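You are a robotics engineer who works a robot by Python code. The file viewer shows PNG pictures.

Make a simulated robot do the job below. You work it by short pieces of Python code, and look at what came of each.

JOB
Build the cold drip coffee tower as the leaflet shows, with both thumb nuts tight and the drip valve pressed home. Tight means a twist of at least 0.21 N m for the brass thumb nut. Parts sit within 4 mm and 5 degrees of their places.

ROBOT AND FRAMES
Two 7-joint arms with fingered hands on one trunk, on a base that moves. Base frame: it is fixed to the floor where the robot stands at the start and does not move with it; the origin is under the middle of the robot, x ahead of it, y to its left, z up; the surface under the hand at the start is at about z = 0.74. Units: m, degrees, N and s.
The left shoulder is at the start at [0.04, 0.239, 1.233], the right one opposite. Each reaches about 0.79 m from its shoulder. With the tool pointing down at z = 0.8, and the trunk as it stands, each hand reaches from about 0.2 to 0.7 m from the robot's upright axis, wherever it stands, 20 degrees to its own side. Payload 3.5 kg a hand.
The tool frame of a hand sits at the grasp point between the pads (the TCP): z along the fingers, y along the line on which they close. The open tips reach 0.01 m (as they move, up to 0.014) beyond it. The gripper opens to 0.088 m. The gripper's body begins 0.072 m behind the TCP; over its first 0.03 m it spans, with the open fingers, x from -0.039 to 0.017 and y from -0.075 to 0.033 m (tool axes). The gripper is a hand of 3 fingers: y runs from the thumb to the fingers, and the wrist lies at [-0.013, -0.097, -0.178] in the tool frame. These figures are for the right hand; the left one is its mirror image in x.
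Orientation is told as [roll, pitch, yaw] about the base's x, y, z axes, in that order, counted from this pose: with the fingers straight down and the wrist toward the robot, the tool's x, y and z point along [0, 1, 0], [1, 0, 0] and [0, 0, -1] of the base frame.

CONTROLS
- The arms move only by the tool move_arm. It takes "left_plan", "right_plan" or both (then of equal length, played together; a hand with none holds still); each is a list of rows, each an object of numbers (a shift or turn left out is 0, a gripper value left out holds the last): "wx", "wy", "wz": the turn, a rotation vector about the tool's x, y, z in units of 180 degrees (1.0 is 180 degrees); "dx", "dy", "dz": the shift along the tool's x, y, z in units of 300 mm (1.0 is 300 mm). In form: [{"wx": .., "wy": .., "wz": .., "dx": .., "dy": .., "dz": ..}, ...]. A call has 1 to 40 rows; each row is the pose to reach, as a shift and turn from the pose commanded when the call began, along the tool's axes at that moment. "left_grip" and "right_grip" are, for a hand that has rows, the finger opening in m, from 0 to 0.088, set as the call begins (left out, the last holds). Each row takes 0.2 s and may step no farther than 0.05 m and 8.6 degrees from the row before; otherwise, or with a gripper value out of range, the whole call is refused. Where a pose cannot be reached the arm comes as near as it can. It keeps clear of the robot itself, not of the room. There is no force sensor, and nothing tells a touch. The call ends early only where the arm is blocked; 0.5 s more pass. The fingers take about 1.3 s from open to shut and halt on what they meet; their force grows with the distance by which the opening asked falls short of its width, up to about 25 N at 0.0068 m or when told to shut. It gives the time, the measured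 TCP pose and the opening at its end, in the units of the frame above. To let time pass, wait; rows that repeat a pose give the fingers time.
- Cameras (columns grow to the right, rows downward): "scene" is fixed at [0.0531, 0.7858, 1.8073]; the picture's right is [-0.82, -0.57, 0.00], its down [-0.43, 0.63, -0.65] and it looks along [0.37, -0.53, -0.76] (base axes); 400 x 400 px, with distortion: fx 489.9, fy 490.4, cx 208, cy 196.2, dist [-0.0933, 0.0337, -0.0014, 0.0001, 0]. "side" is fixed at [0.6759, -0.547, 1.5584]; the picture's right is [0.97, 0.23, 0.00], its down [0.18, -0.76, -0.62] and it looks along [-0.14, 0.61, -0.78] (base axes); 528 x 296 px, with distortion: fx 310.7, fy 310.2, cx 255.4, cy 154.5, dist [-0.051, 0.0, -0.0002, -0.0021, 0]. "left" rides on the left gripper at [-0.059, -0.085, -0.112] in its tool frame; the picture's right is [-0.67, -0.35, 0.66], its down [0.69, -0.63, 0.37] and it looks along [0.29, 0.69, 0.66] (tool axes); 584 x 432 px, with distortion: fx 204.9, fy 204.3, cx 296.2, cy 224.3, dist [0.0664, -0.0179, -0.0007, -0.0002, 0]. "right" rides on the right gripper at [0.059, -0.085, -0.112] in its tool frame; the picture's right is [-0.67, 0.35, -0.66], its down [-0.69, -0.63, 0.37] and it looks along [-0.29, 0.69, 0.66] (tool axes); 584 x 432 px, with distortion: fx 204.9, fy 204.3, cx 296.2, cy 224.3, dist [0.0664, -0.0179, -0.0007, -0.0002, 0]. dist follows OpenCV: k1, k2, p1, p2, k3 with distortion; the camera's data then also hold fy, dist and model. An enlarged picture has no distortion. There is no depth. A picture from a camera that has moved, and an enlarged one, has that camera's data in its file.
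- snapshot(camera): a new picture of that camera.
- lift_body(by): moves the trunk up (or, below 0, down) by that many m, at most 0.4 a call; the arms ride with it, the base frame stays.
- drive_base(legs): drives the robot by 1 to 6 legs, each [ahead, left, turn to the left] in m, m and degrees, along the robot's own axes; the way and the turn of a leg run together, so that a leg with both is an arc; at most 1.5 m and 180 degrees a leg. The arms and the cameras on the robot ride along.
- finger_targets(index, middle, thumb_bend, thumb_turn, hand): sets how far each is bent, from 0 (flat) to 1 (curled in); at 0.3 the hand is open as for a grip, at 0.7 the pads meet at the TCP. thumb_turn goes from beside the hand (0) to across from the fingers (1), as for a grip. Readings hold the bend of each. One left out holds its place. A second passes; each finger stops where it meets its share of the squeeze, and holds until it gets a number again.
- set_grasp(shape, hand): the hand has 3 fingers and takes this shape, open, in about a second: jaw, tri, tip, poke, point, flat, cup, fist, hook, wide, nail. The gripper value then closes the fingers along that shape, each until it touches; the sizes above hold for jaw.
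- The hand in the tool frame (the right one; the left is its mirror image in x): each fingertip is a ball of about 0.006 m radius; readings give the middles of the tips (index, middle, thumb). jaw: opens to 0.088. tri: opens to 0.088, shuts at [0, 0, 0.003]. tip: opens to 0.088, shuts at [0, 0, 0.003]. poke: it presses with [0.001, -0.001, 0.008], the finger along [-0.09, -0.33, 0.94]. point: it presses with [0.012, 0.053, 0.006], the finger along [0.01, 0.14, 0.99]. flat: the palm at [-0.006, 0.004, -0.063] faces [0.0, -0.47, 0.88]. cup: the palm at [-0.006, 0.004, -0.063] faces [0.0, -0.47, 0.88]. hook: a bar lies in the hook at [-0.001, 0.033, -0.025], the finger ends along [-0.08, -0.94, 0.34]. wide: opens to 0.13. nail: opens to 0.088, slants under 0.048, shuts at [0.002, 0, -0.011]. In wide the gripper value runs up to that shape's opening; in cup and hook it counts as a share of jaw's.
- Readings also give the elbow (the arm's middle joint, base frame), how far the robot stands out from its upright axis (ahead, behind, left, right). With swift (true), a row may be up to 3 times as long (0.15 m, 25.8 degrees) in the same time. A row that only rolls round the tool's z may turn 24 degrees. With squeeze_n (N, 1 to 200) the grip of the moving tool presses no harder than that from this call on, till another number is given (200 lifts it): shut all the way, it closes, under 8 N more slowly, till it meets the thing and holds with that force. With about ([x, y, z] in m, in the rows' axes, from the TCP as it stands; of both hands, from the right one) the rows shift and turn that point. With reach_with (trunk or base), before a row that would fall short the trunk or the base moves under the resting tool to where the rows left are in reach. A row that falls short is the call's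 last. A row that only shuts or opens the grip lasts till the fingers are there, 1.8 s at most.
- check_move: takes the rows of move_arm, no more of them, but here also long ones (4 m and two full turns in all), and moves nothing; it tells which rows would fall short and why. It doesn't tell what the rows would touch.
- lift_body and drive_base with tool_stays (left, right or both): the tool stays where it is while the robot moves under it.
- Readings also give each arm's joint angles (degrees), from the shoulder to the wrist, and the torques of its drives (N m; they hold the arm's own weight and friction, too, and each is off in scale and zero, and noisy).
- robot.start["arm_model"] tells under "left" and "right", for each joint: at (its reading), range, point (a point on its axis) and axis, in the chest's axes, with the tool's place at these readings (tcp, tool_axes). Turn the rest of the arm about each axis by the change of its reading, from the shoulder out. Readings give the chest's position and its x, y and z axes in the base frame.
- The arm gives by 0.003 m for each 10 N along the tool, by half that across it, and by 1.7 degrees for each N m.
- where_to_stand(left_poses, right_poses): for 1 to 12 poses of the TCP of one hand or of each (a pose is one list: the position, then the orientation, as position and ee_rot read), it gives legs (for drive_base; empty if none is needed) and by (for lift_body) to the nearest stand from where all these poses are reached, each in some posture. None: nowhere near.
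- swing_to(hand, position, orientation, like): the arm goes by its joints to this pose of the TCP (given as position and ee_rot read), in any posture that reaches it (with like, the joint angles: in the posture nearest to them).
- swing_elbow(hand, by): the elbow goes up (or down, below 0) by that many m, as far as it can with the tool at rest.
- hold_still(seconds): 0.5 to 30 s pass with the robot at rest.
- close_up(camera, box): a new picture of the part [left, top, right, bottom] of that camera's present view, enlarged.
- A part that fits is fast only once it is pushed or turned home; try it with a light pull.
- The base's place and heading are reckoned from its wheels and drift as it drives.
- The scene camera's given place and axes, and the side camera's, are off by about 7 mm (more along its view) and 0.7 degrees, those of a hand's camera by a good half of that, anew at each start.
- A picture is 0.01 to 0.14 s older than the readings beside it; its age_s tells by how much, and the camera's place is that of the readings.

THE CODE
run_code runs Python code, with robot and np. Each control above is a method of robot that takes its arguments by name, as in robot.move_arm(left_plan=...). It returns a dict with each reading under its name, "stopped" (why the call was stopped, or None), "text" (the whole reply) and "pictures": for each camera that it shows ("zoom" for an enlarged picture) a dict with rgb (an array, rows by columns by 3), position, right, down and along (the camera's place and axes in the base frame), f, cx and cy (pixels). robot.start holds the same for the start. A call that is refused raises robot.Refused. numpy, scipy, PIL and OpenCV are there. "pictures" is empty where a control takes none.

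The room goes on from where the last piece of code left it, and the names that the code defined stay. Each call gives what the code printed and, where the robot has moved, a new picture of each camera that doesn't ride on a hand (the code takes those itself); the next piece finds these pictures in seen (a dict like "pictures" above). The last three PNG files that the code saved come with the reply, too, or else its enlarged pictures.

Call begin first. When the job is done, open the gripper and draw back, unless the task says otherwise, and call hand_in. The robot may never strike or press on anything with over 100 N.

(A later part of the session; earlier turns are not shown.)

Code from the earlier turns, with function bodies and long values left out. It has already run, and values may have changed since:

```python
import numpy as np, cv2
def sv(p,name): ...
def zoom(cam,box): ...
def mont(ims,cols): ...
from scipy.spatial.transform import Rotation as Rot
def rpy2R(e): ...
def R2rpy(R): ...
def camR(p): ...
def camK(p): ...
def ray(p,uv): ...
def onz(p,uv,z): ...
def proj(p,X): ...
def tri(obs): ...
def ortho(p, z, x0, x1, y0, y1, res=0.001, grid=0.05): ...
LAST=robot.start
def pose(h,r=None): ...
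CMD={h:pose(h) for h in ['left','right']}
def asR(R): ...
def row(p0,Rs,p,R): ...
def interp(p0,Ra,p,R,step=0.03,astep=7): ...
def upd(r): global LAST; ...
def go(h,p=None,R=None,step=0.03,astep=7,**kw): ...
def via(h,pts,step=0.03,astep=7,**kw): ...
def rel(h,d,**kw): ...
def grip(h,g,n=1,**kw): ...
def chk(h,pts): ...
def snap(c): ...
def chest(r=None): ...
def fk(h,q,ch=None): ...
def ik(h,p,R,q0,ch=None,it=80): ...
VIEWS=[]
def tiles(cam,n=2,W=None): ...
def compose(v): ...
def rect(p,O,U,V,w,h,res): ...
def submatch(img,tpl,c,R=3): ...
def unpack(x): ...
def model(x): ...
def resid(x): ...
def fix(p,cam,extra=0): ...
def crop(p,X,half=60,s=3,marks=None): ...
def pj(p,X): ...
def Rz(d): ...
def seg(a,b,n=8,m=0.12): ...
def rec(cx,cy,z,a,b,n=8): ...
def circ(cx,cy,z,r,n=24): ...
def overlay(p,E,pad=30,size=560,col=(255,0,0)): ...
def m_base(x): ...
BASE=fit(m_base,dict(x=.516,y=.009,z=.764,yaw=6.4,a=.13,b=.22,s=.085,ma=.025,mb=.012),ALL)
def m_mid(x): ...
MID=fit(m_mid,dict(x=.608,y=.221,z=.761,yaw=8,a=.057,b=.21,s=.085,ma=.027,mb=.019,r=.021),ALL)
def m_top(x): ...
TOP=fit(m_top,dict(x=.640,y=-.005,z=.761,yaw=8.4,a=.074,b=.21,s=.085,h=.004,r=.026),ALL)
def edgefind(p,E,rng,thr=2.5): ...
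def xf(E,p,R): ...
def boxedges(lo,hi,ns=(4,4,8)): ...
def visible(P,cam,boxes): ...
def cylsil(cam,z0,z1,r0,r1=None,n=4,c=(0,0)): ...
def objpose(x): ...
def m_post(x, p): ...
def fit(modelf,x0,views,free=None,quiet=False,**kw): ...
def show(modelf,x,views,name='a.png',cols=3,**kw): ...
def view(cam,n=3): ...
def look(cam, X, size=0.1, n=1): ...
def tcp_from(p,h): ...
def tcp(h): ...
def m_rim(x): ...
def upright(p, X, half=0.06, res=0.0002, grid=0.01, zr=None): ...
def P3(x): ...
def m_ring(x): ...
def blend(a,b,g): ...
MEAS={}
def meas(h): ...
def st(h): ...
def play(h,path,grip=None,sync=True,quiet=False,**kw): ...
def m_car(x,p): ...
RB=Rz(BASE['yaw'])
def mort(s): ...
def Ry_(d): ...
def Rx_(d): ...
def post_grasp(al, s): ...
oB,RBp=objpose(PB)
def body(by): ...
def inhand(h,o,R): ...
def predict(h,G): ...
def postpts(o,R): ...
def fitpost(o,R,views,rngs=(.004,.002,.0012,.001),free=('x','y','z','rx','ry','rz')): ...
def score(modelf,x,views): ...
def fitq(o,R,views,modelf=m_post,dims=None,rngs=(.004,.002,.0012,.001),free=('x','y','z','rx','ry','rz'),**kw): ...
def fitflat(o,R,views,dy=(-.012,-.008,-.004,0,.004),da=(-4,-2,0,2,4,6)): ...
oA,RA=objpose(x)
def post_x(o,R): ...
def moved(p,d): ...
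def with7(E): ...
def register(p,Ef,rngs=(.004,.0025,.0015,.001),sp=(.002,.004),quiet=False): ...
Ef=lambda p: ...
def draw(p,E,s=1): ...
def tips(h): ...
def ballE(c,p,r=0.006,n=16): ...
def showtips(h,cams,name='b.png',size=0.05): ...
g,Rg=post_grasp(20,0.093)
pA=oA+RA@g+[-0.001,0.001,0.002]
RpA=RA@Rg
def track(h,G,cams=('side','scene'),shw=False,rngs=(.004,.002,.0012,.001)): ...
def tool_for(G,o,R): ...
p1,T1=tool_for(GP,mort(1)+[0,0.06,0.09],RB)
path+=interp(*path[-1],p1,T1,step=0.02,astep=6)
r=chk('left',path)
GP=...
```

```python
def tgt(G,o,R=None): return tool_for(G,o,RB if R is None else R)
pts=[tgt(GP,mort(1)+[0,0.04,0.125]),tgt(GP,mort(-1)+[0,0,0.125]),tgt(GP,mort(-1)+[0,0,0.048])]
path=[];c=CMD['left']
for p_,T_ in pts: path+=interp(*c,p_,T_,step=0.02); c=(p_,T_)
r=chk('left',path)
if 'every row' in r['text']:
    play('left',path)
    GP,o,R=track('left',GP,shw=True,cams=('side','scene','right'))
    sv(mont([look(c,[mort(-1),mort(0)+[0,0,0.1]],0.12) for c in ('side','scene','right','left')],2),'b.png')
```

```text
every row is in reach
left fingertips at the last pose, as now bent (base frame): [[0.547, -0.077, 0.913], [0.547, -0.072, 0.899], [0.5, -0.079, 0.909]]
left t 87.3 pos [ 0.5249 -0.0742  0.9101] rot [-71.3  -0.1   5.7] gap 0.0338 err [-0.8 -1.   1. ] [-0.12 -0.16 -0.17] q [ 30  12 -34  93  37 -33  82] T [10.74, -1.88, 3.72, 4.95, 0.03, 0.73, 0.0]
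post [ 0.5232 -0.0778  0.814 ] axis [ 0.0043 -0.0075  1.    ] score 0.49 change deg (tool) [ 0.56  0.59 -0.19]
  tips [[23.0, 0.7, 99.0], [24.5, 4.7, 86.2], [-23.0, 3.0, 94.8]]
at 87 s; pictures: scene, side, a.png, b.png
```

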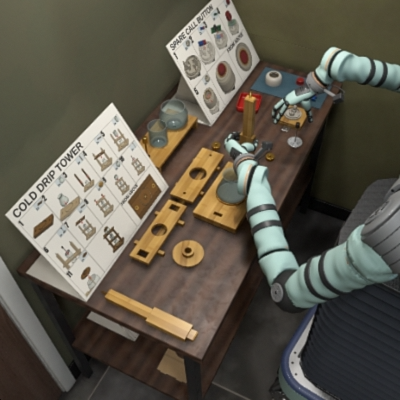

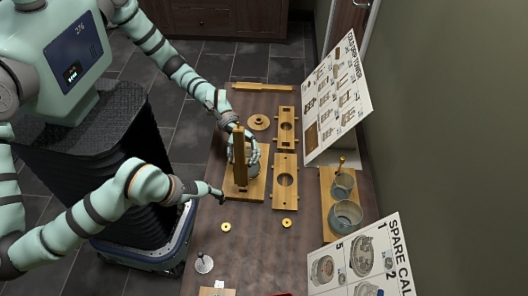

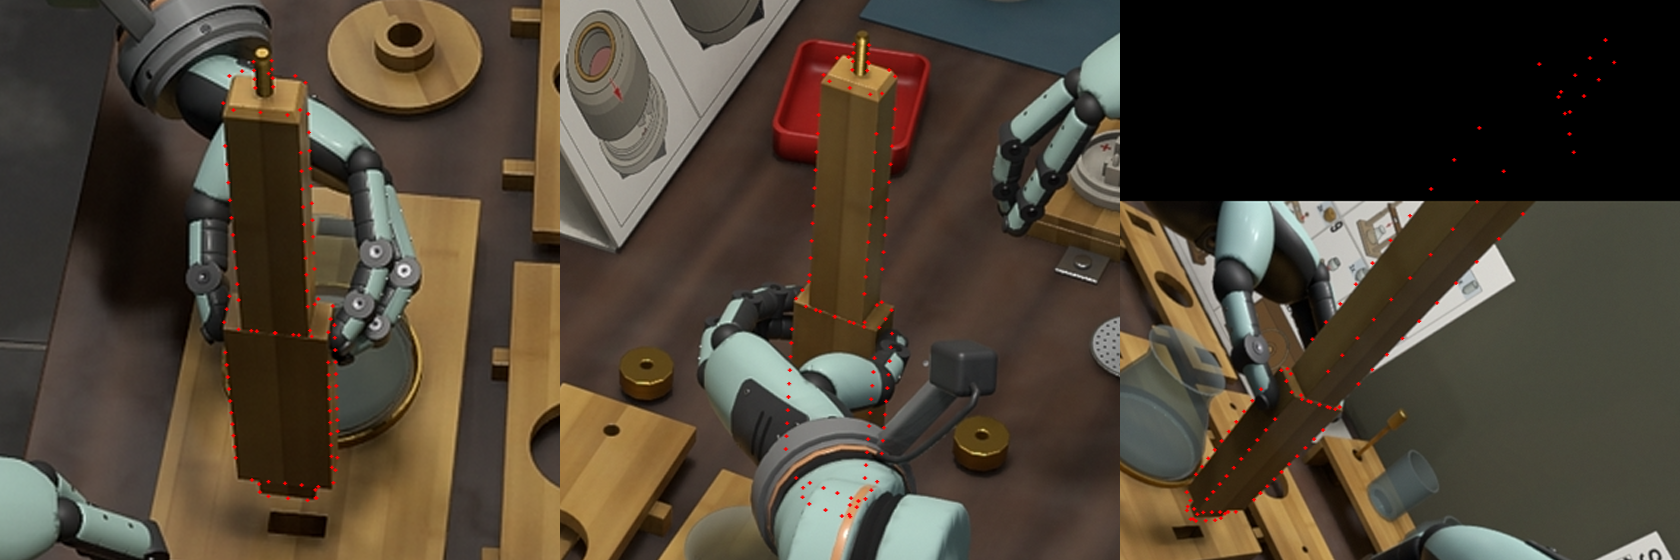

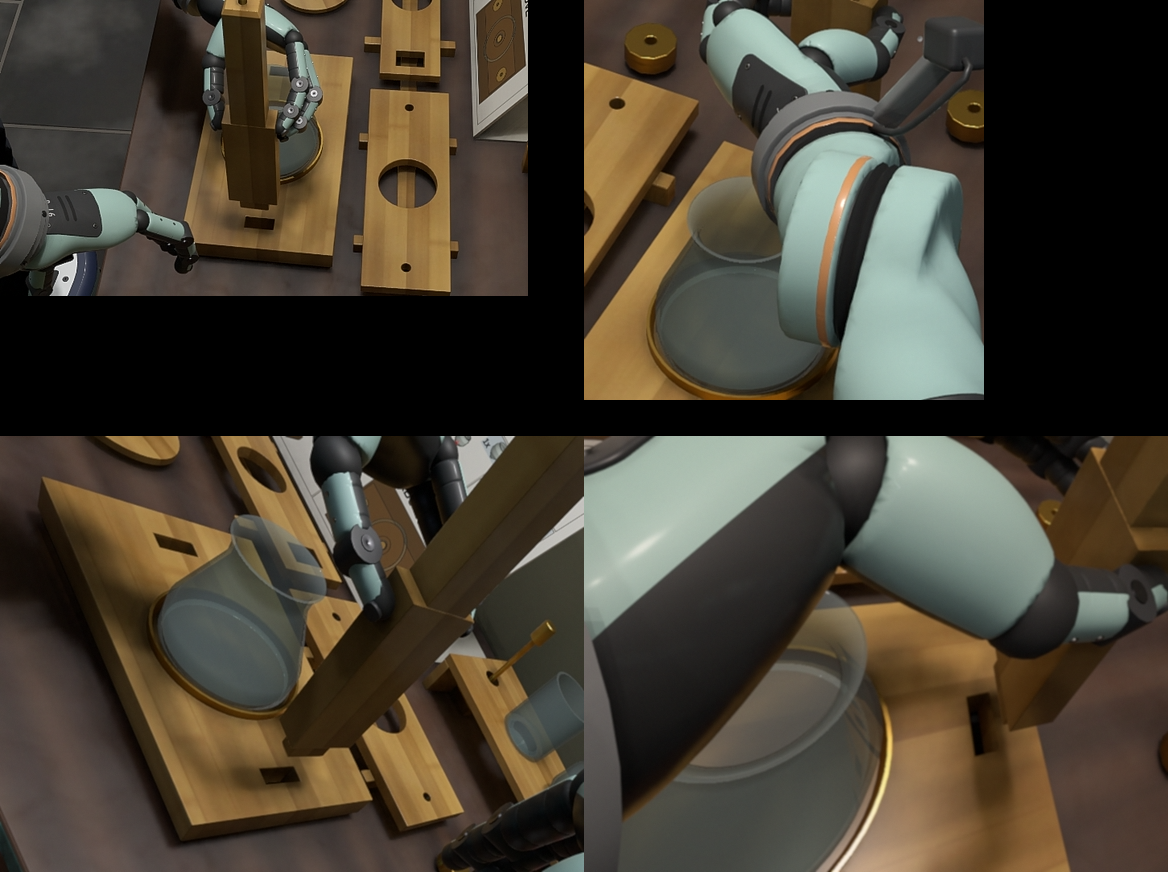

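```python
def m_post(x,p):
    o,R=objpose(x); cam=R.T@(p['position']-o)
    B=[((-x['w1']/2,-x['t1']/2,0),(x['w1']/2,x['t1']/2,x['L1'])),((-x['w2']/2,-x['t2']/2,x['L1']),(x['w2']/2,x['t2']/2,x['L2'])),((-x['w0']/2,-x['t0']/2,-x['L0']),(x['w0']/2,x['t0']/2,0))]
    E=np.vstack([boxedges(*B[0],(7,4,14)),boxedges(*B[1],(0,0,12)),boxedges(*B[2],(0,0,4)),cylsil(cam,x['L2'],x['L2']+x['Ls'],x['rs'])])
    v=visible(E[:,:3],cam,B)
    return xf(np.c_[E,v],o,R)
STATIC={'base':lambda p:with7(m_base(BASE)),'mid':lambda p:with7(m_mid(MID)),'top':lambda p:with7(m_top(TOP)),'ring':lambda p:with7(circ(BASE['x'],BASE['y'],0.772,0.0444,40))}
def Estatic(p): return np.vstack([f(p) for f in STATIC.values()])
REG={}
def regcam(cam,n=2,**kw):
    v=view(cam,n); q=register(v,Estatic,**kw); REG[cam]=(np.array(VIEWS[-1]['full']['position']),q['d'],q); return q
def lookr(cam,X,size=0.1):
    p=look(cam,X,size)
    if cam in REG:
        ref=REG[cam][2]
        if np.linalg.norm(moved(p,REG[cam][1])['position']-ref['position'])<0.003:
            p=dict(p); p.update({k:ref[k] for k in ('position','right','down','along')})
        else: print('no reg for',cam)
    return p
Q=regcam('right',3)
for c_ in ('side','scene'):
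    p=look(c_,[mort(1),mort(-1),P3(TOP),P3(MID)],0.15); register(p,Estatic,rngs=(.002,.001))
def postviews(o,R,cams):
    return [lookr(c,pp,0.05) for c in cams for pp in ([o+R@[0,0,-0.04],o+R@[0,0,0.11]],[o+R@[0,0,0.10],o+R@[0,0,0.245]])]
L=postviews(o,R,('side','scene','right'))
x=fitq(o,R,L,rngs=(.004,.003,.002,.0015,.001,.0007)); o,R=objpose(x); print(o-mort(-1),np.degrees(Rot.from_matrix(R@RB.T).as_rotvec()),score(m_post,x,L))
sv(mont([draw(p,m_post(x,p)) for p in L],3),'a.png')
```

```text
reg cam mm [-0.6  1.1 -0.4] world [-0.8 -0.9 -0.6] deg [-0.09 -0.08  0.04] n 292 med 0.08
reg cam mm [-1.1  0.  -0.1] world [-1.1 -0.3  0.1] deg [-0.03  0.08 -0.07] n 308 med 0.12
reg cam mm [ 0.3 -2.1 -1.2] world [ 0.2 -0.8  2.2] deg [-0.09 -0.   -0.03] n 285 med 0.07
[-0.002  -0.0018  0.0473] [ 0.4383  0.2236 -0.8745] 0.4481792717086835
at 87 s; pictures: a.png
```

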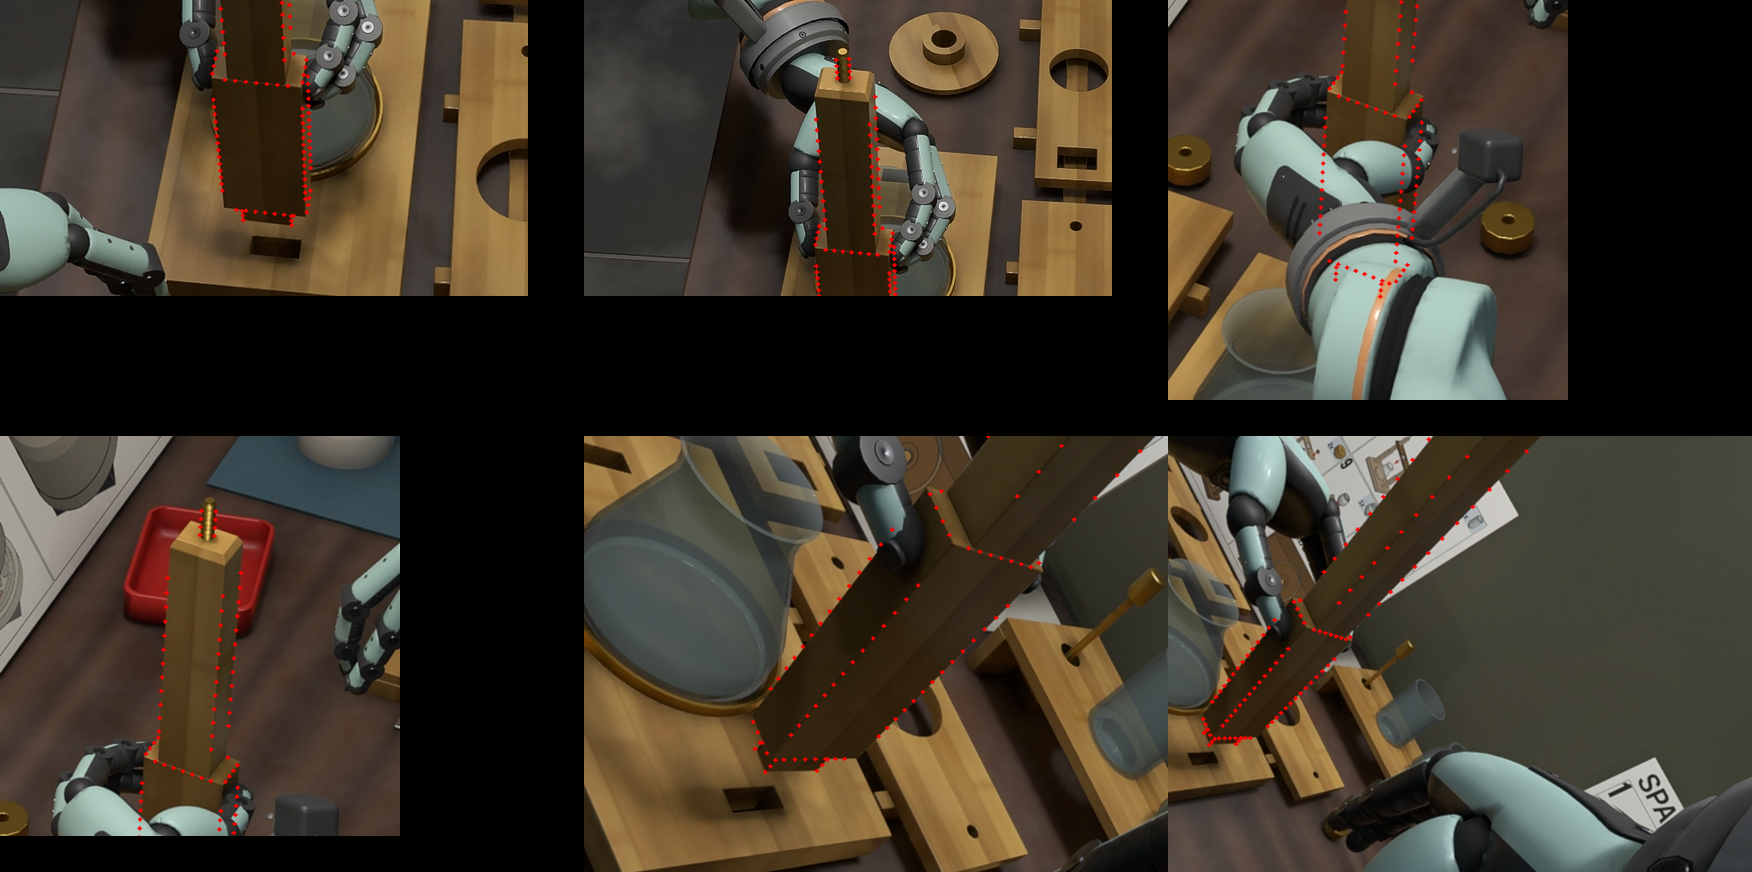

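```python
def servo(h,o,R,o2,R2,**kw):
    D=R2@R.T; p,T=CMD[h]; kw.setdefault('sync',False); kw.setdefault('step',0.008)
    return go(h,o2+D@(p-o),D@T,**kw)
def mpost(o,R,ref,cams=('side','scene','right'),rngs=(.003,.002,.0015,.001,.0007)):
    L=postviews(o,R,cams); x=fitq(o,R,L,rngs=rngs); o,R=objpose(x)
    print('post off mm',(RB.T@(o-ref)*1000).round(1),'tenon tip',(RB.T@(o+R@[0,0,-.018]-ref)*1000).round(1),'deg',(RB.T@np.degrees(Rot.from_matrix(R@RB.T).as_rotvec())).round(2),'score',round(score(m_post,x,L),2))
    sv(mont([draw(p,m_post(x,p)) for p in L],3),'a.png'); return o,R
M=mort(-1)
servo('left',o,R,M+[0,0,0.022],RB)
o,R=mpost(M+[0,0,0.022],RB,M)
servo('left',o,R,M+[0,0,0.020],RB)
o,R=mpost(M+[0,0,0.020],RB,M)
```

```text
left t 88.5 pos [ 0.5268 -0.0714  0.8828] rot [-71.5  -0.2   6.6] gap 0.0338 err [ 0.2  0.1 -1.7] [0.17 0.02 0.01] q [ 29  12 -34  89  36 -27  79] T [10.15, -2.13, 3.88, 5.26, -0.01, 0.74, 0.02]
post off mm [ 0.9  1.3 21.2] tenon tip [0.9 1.4 3.2] deg [0.18 0.06 0.13] score 0.48
left t 89.0 pos [ 0.525  -0.0719  0.883 ] rot [-71.6  -0.2   6.6] gap 0.0338 err [-0.7  0.6 -0.4] [0.26 0.09 0.16] q [ 28  12 -34  89  36 -28  79] T [10.18, -1.96, 3.79, 5.13, 0.08, 0.82, -0.01]
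post off mm [-0.3  0.2 21.6] tenon tip [-0.4  0.3  3.6] deg [0.16 0.04 0.19] score 0.5
at 89 s; pictures: scene, side, a.png
```

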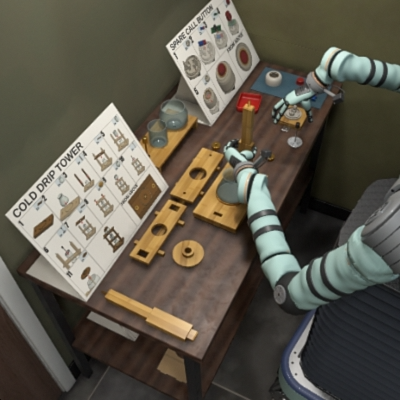

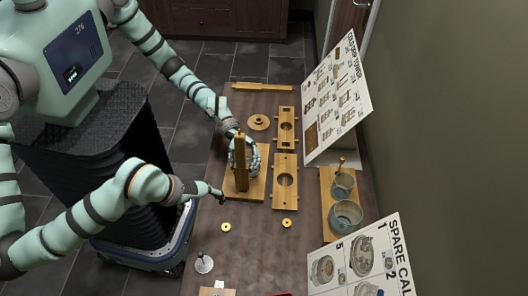

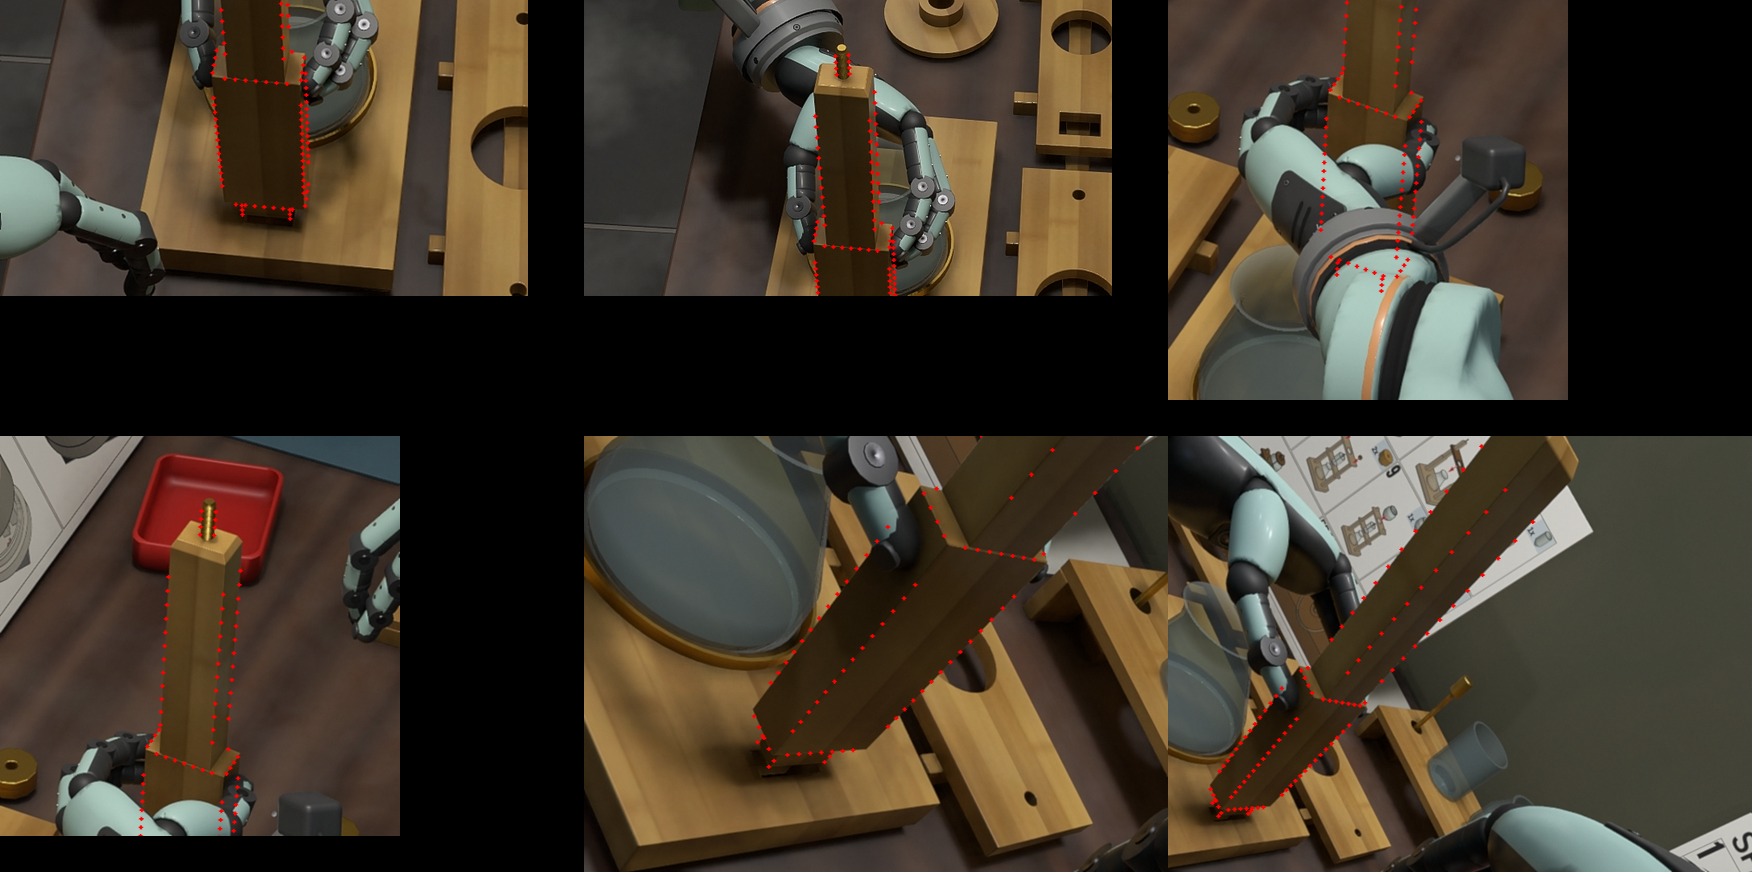

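```python
rel('left',[0.0002,-0.0002,-0.012],step=0.002,sync=False)
o,R=mpost(o+[0,0,-0.012],R,M)
sv(mont([look(c,[mort(0)+[0,0,0.08]],0.12) for c in ('right','left')],2),'b.png')
```

```text
left t 90.7 pos [ 0.5249 -0.0732  0.8717] rot [-71.5  -0.2   6.6] gap 0.0334 err [-1.  -0.5  0.3] [0.35 0.12 0.13] q [ 28  12 -35  87  36 -25  78] T [10.62, -2.09, 3.83, 4.76, 0.04, 0.76, -0.08]
post off mm [0.2 0.3 9.4] tenon tip [ 0.3  0.5 -8.6] deg [ 0.59 -0.38 -0.48] score 0.47
at 91 s; pictures: scene, side, a.png, b.png
```

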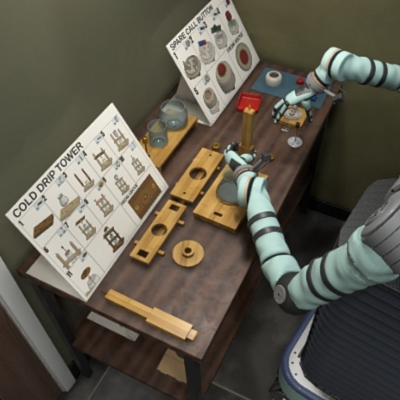

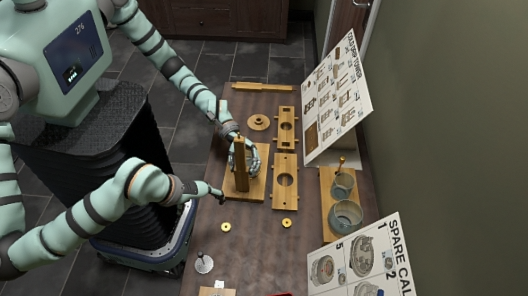

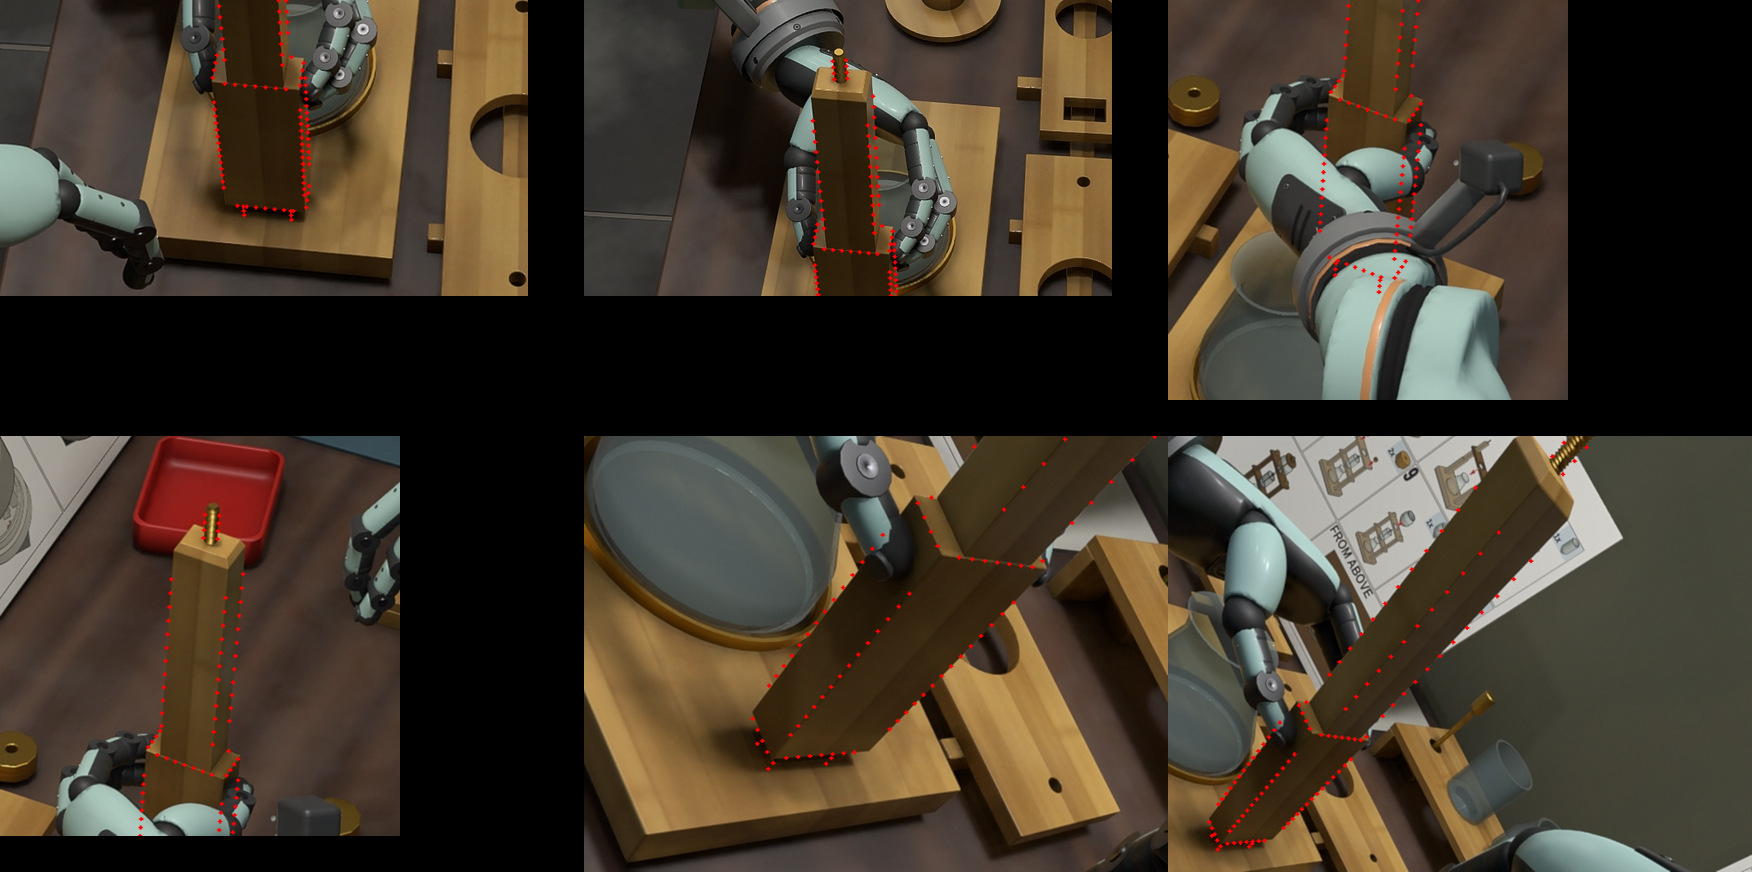

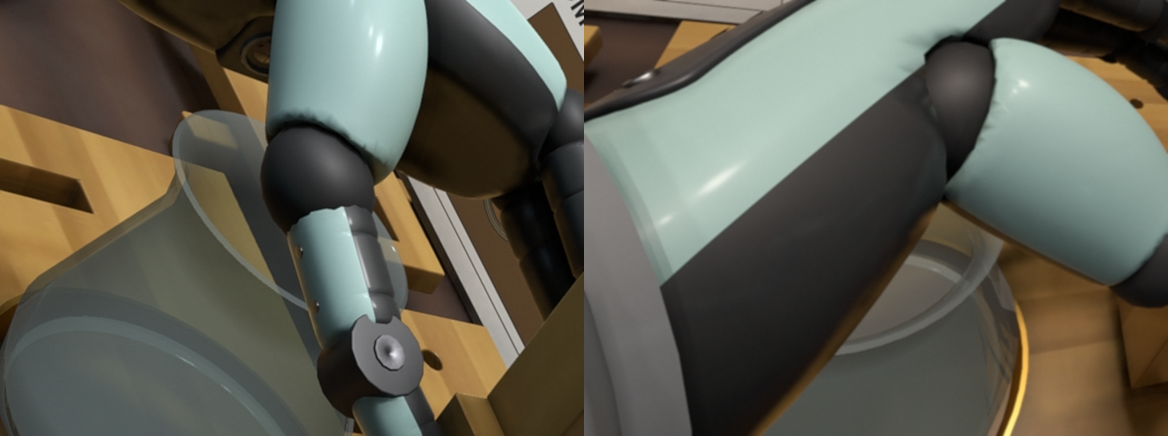

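```python
rel('left',[0.0005,0.0008,-0.0095],step=0.002,sync=False)
o,R=mpost(M+[0,0,0.001],RB,M)
rel('left',[0,0,-0.003],step=0.001,sync=False)
o,R=mpost(o,R,M); print(LAST['left_fingertips'])
```

```text
left t 91.8 pos [ 0.5256 -0.0719  0.8614] rot [-71.5  -0.2   6.6] gap 0.034 err [-0.8  0.  -0.5] [0.32 0.16 0.19] q [ 29  12 -36  85  36 -22  77] T [9.97, -0.73, 3.45, 4.31, 0.05, 0.7, -0.11]
post off mm [ 0.4 -0.1  0. ] tenon tip [  0.3  -0.1 -18. ] deg [-0.02  0.31  0.01] score 0.49
left t 92.9 pos [ 0.5258 -0.0709  0.8609] rot [-71.7  -0.4   6.6] gap 0.034 err [-0.6  1.1  2.1] [ 0.18 -0.06  0.18] q [ 29  12 -37  84  36 -21  76] T [8.07, 0.23, 3.4, 2.44, -0.17, -0.28, -0.14]
post off mm [ 0.6 -0.4 -0.1] tenon tip [  0.5  -0.4 -18.1] deg [-0.18  0.09  0.32] score 0.47
[[-0.005, 0.0218, 0.0031], [0.0096, 0.0227, 0.0026], [-0.0011, -0.0252, 0.0014]]
at 93 s; pictures: scene, side, a.png
```

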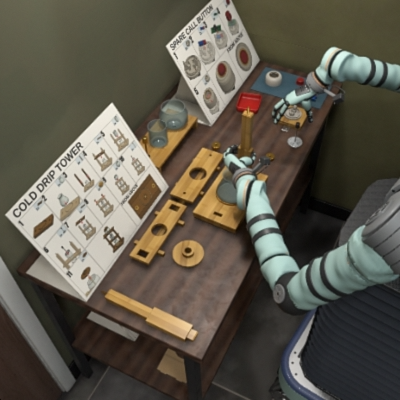

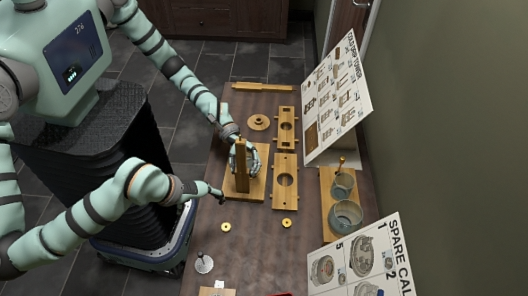

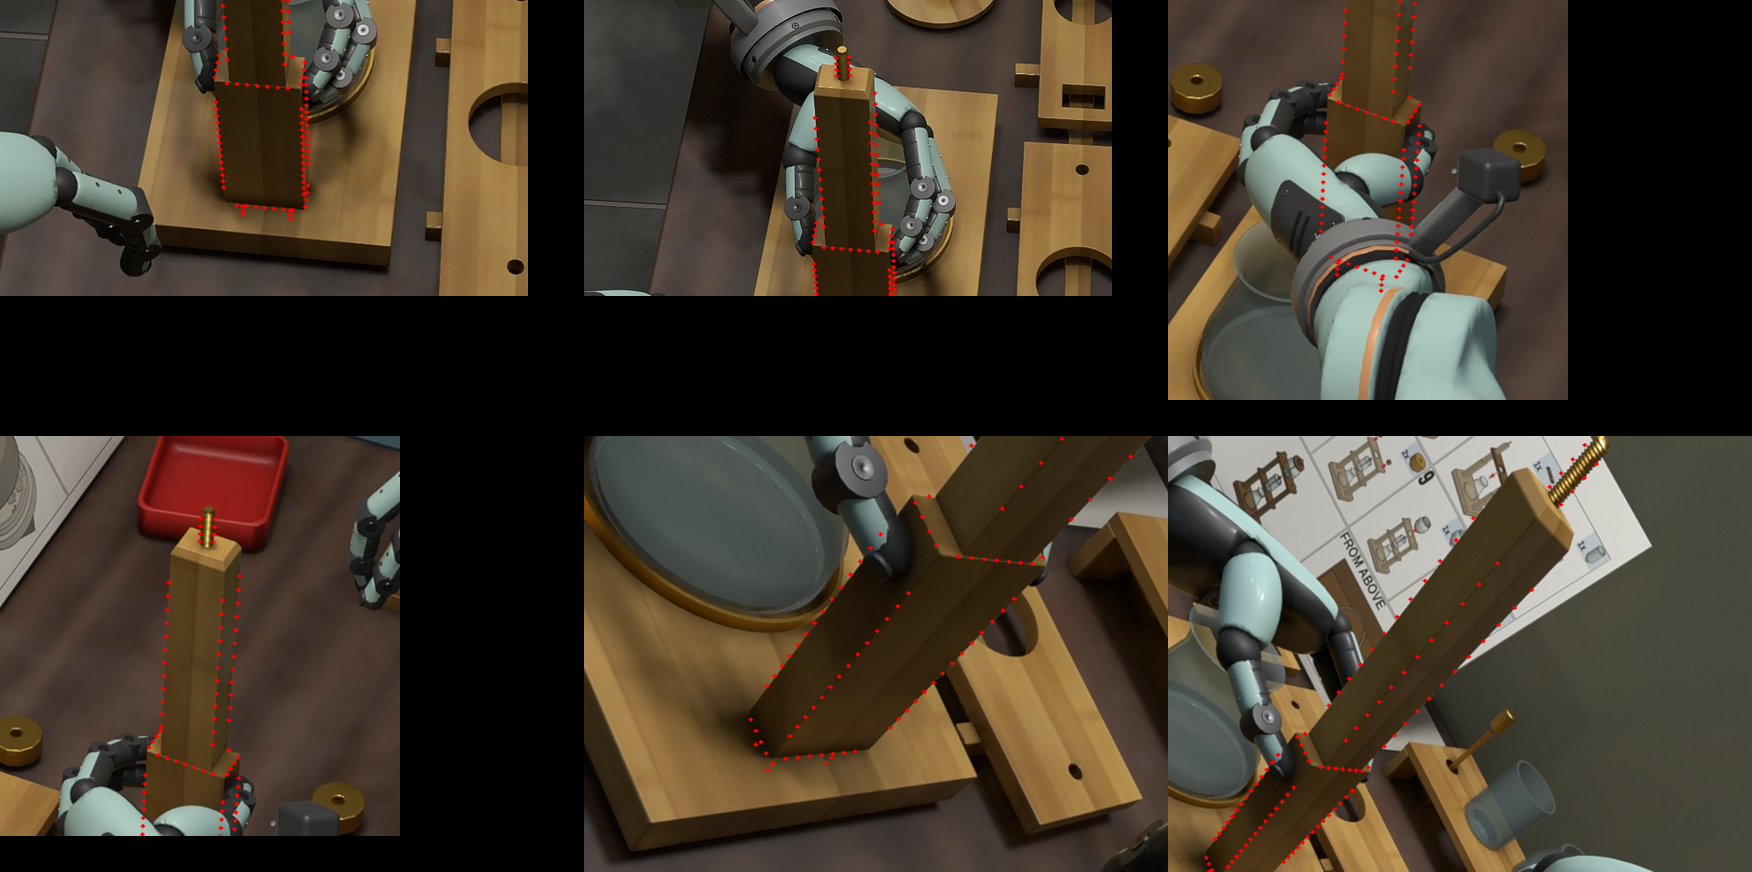

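```python
rel('left',[0,0,-0.002],step=0.001,sync=False)
rel('left',[0,0,0.0045],step=0.002,sync=False)
rel('left',[0,0,0.003],step=0.001,sync=False)
o,R=mpost(o,R,M); print(LAST['left_fingertips'])
```

```text
left t 93.6 pos [ 0.5261 -0.0718  0.8603] rot [-71.8  -0.4   6.6] gap 0.0338 err [-0.3  0.1  3.4] [ 0.08 -0.07  0.1 ] q [ 29  12 -37  84  36 -21  76] T [7.2, 0.87, 2.31, 0.92, -0.23, -0.69, -0.27]
left t 94.3 pos [ 0.5267 -0.0723  0.8606] rot [-71.6  -0.2   6.7] gap 0.0343 err [ 0.3 -0.3 -0.8] [0.29 0.08 0.25] q [ 29  12 -36  85  36 -22  77] T [8.78, -1.49, 3.39, 4.39, -0.1, 0.36, -0.05]
left t 95.2 pos [ 0.5259 -0.0718  0.8641] rot [-71.5  -0.1   6.7] gap 0.0343 err [-0.5  0.1 -0.3] [0.38 0.21 0.22] q [ 28  12 -36  85  36 -23  77] T [11.08, -1.97, 4.01, 4.86, 0.0, 0.89, -0.03]
post off mm [0.4 0.1 2. ] tenon tip [  0.5   0.  -16. ] deg [-0.19 -0.32  0.2 ] score 0.47
[[-0.0049, 0.0224, 0.0035], [0.0096, 0.0227, 0.0026], [0.0004, -0.0253, 0.0022]]
at 95 s; pictures: scene, side, a.png
```

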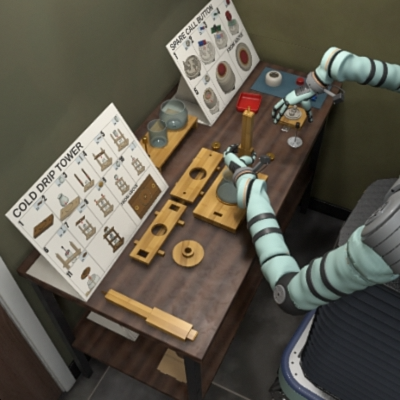

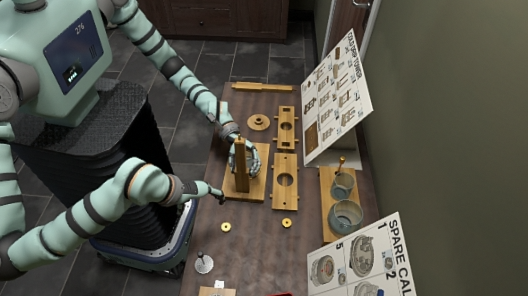

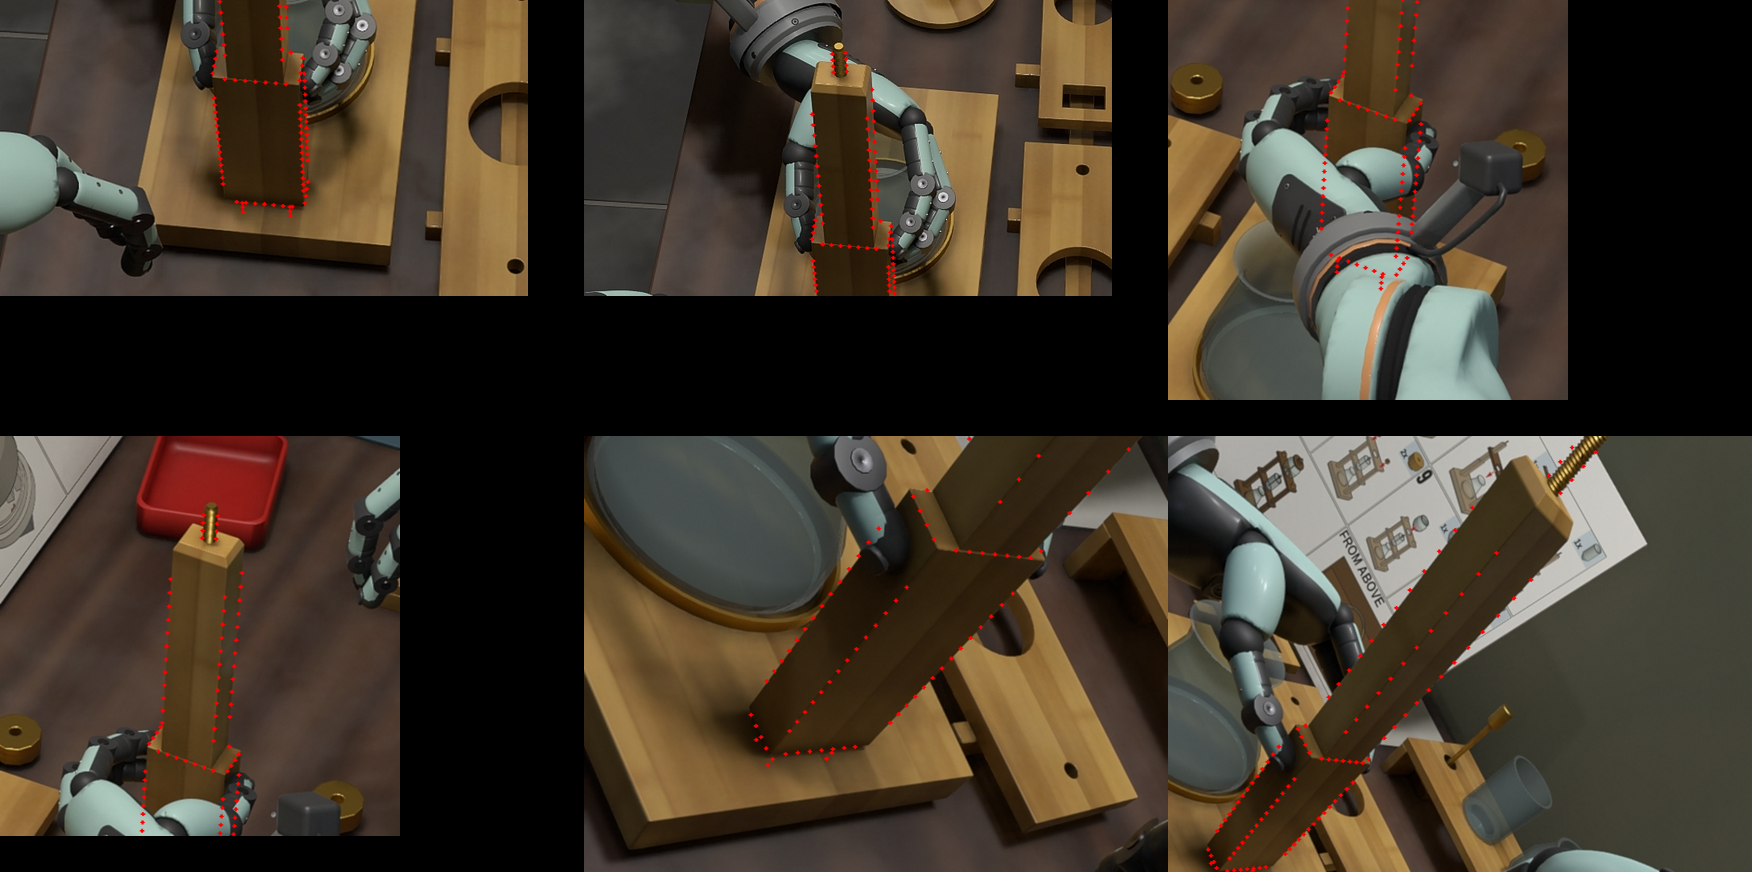

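```python
rel('left',[-0.0002,0,-0.0035],step=0.001,sync=False)
grip('left',0.066)
CMD['left']=blend(CMD['left'],MEAS['left'],0.8)
p,T=CMD['left']
via('left',[(p+[0,0,0.012]-0.005*T[:,2],None),(p+[0,0,0.03]-0.06*T[:,2],None),(p+[0,0.12,0.08]-0.06*T[:,2],None)],step=0.015)
oR,RR=mpost(M,RB,M)
```

```text
left t 96.3 pos [ 0.527  -0.0708  0.8618] rot [-71.5  -0.2   6.7] gap 0.0343 err [0.8 1.1 1. ] [0.35 0.15 0.28] q [ 29  12 -36  85  36 -22  76] T [10.05, -1.09, 3.32, 3.74, -0.21, 0.54, -0.16]
left t 97.7 pos [ 0.5262 -0.0708  0.8617] rot [-71.5  -0.2   6.7] gap 0.0654 err [-0.   1.1  0.8] [0.36 0.12 0.27] q [ 29  12 -36  85  36 -22  76] T [10.0, -1.26, 3.47, 4.59, 0.03, 0.66, -0.03]
left t 101.7 pos [0.519  0.1054 0.9593] rot [-71.6  -0.3   6.6] gap 0.0657 err [-0.5 -0.1 -1.2] [-0.06 -0.07 -0.03] q [ 28  49 -33 108  63 -23  80] T [9.17, 4.63, 6.19, 3.09, -0.07, 0.62, 0.0]
post off mm [ 0.6 -0.3 -0.2] tenon tip [  0.6  -0.3 -18.2] deg [-0.02 -0.01 -0.06] score 0.55
at 102 s; pictures: scene, side, a.png
```

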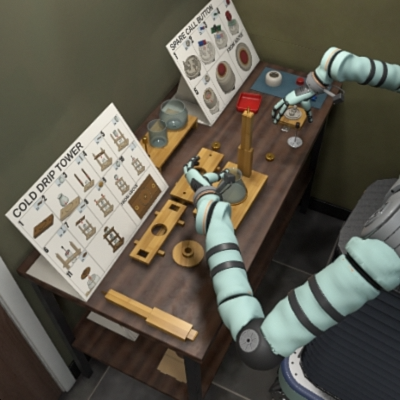

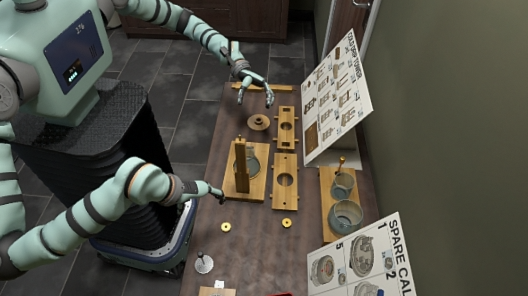

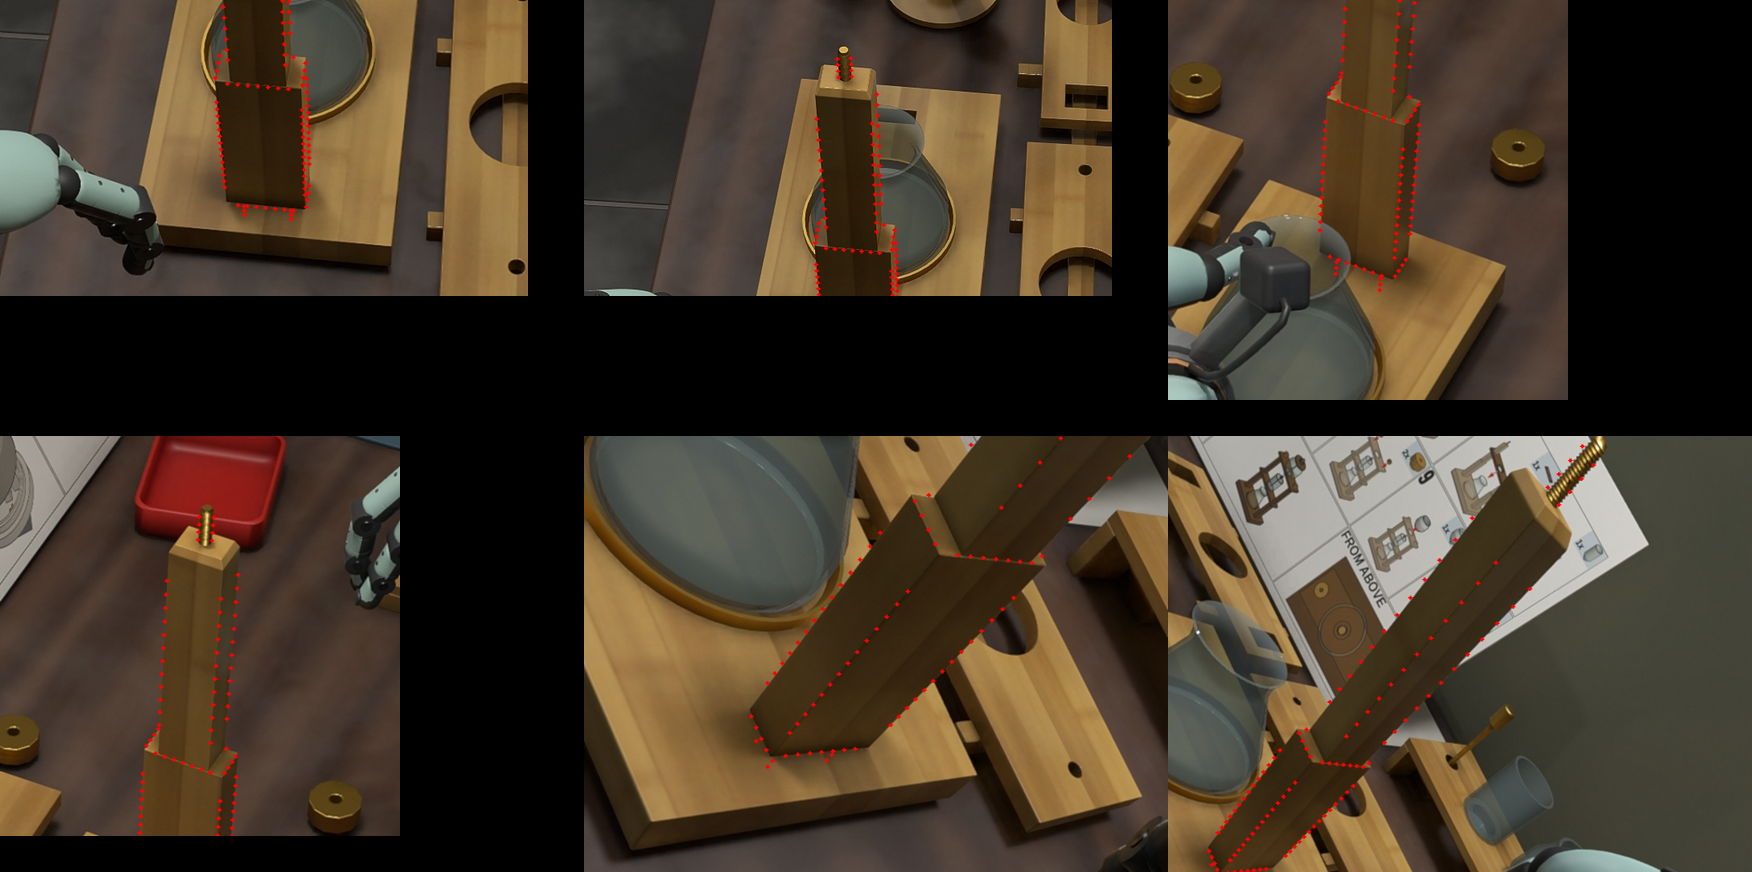

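```python
L=[look(c,postpts(oB,RBp),0.06) for c in ('side','scene')]
x=fitq(oB,RBp,L,free=('x','y','rz'),rngs=(.003,.0015,.001)); print(P3(x)-oB,x['rz'],score(m_post,x,L)); oB,RBp=objpose(x)
g,Rg=post_grasp(12,0.093); pB=oB+RBp@g+[-0.0005,0.0,0.002]; RpB=RBp@Rg
c=CMD['left']; path=interp(*c,[0.47,0.28,0.95],c[1]); path+=interp(*path[-1],pB+[0,0,0.10],RpB)
r=chk('left',path+[(pB,RpB)])
if 'every row' in r['text']:
    play('left',path,grip=0.056)
    go('left',pB+[0,0,0.025],RpB,step=0.015)
    go('left',pB+[0,0,0.002],RpB,step=0.008)
    print(((tips('left')-oB)@RBp*1000).round(1))
    showtips('left',['left','side','scene'])
```

```text
[ 0.0002 -0.0001  0.    ] 0.020778286181078808 0.7428571428571429
every row is in reach
left fingertips at the last pose, as now bent (base frame): [[0.465, 0.465, 0.744], [0.45, 0.463, 0.748], [0.47, 0.386, 0.747]]
left t 107.3 pos [0.4668 0.4276 0.8497] rot [12.3  0.2 97.2] gap 0.0552 err [ 1.2  0.4 -1.4] [-0.25  0.23 -0.03] q [  65   64  -77   83  108 -125  173] T [12.15, 6.64, 6.22, -0.19, -0.29, -0.02, -0.04]
left t 108.7 pos [0.4634 0.4267 0.7746] rot [12.1  0.  97.1] gap 0.0552 err [-2.1 -0.6 -1.6] [-0.02  0.08 -0.2 ] q [  59   56  -77   74   97 -115  167] T [12.0, 6.76, 5.78, -0.3, -0.29, -0.01, 0.03]
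left t 109.7 pos [0.4664 0.4268 0.7524] rot [12.1  0.1 97.1] gap 0.0552 err [ 0.8 -0.5 -0.7] [-0.09  0.12 -0.14] q [  57   53  -77   69   94 -112  164] T [12.02, 6.61, 5.31, 0.3, -0.28, -0.04, 0.06]
[[ 33.1  -0.5  98.9]
 [ 33.4   4.4  85.5]
 [-34.8   3.2  94. ]]
at 110 s; pictures: scene, side, b.png
```

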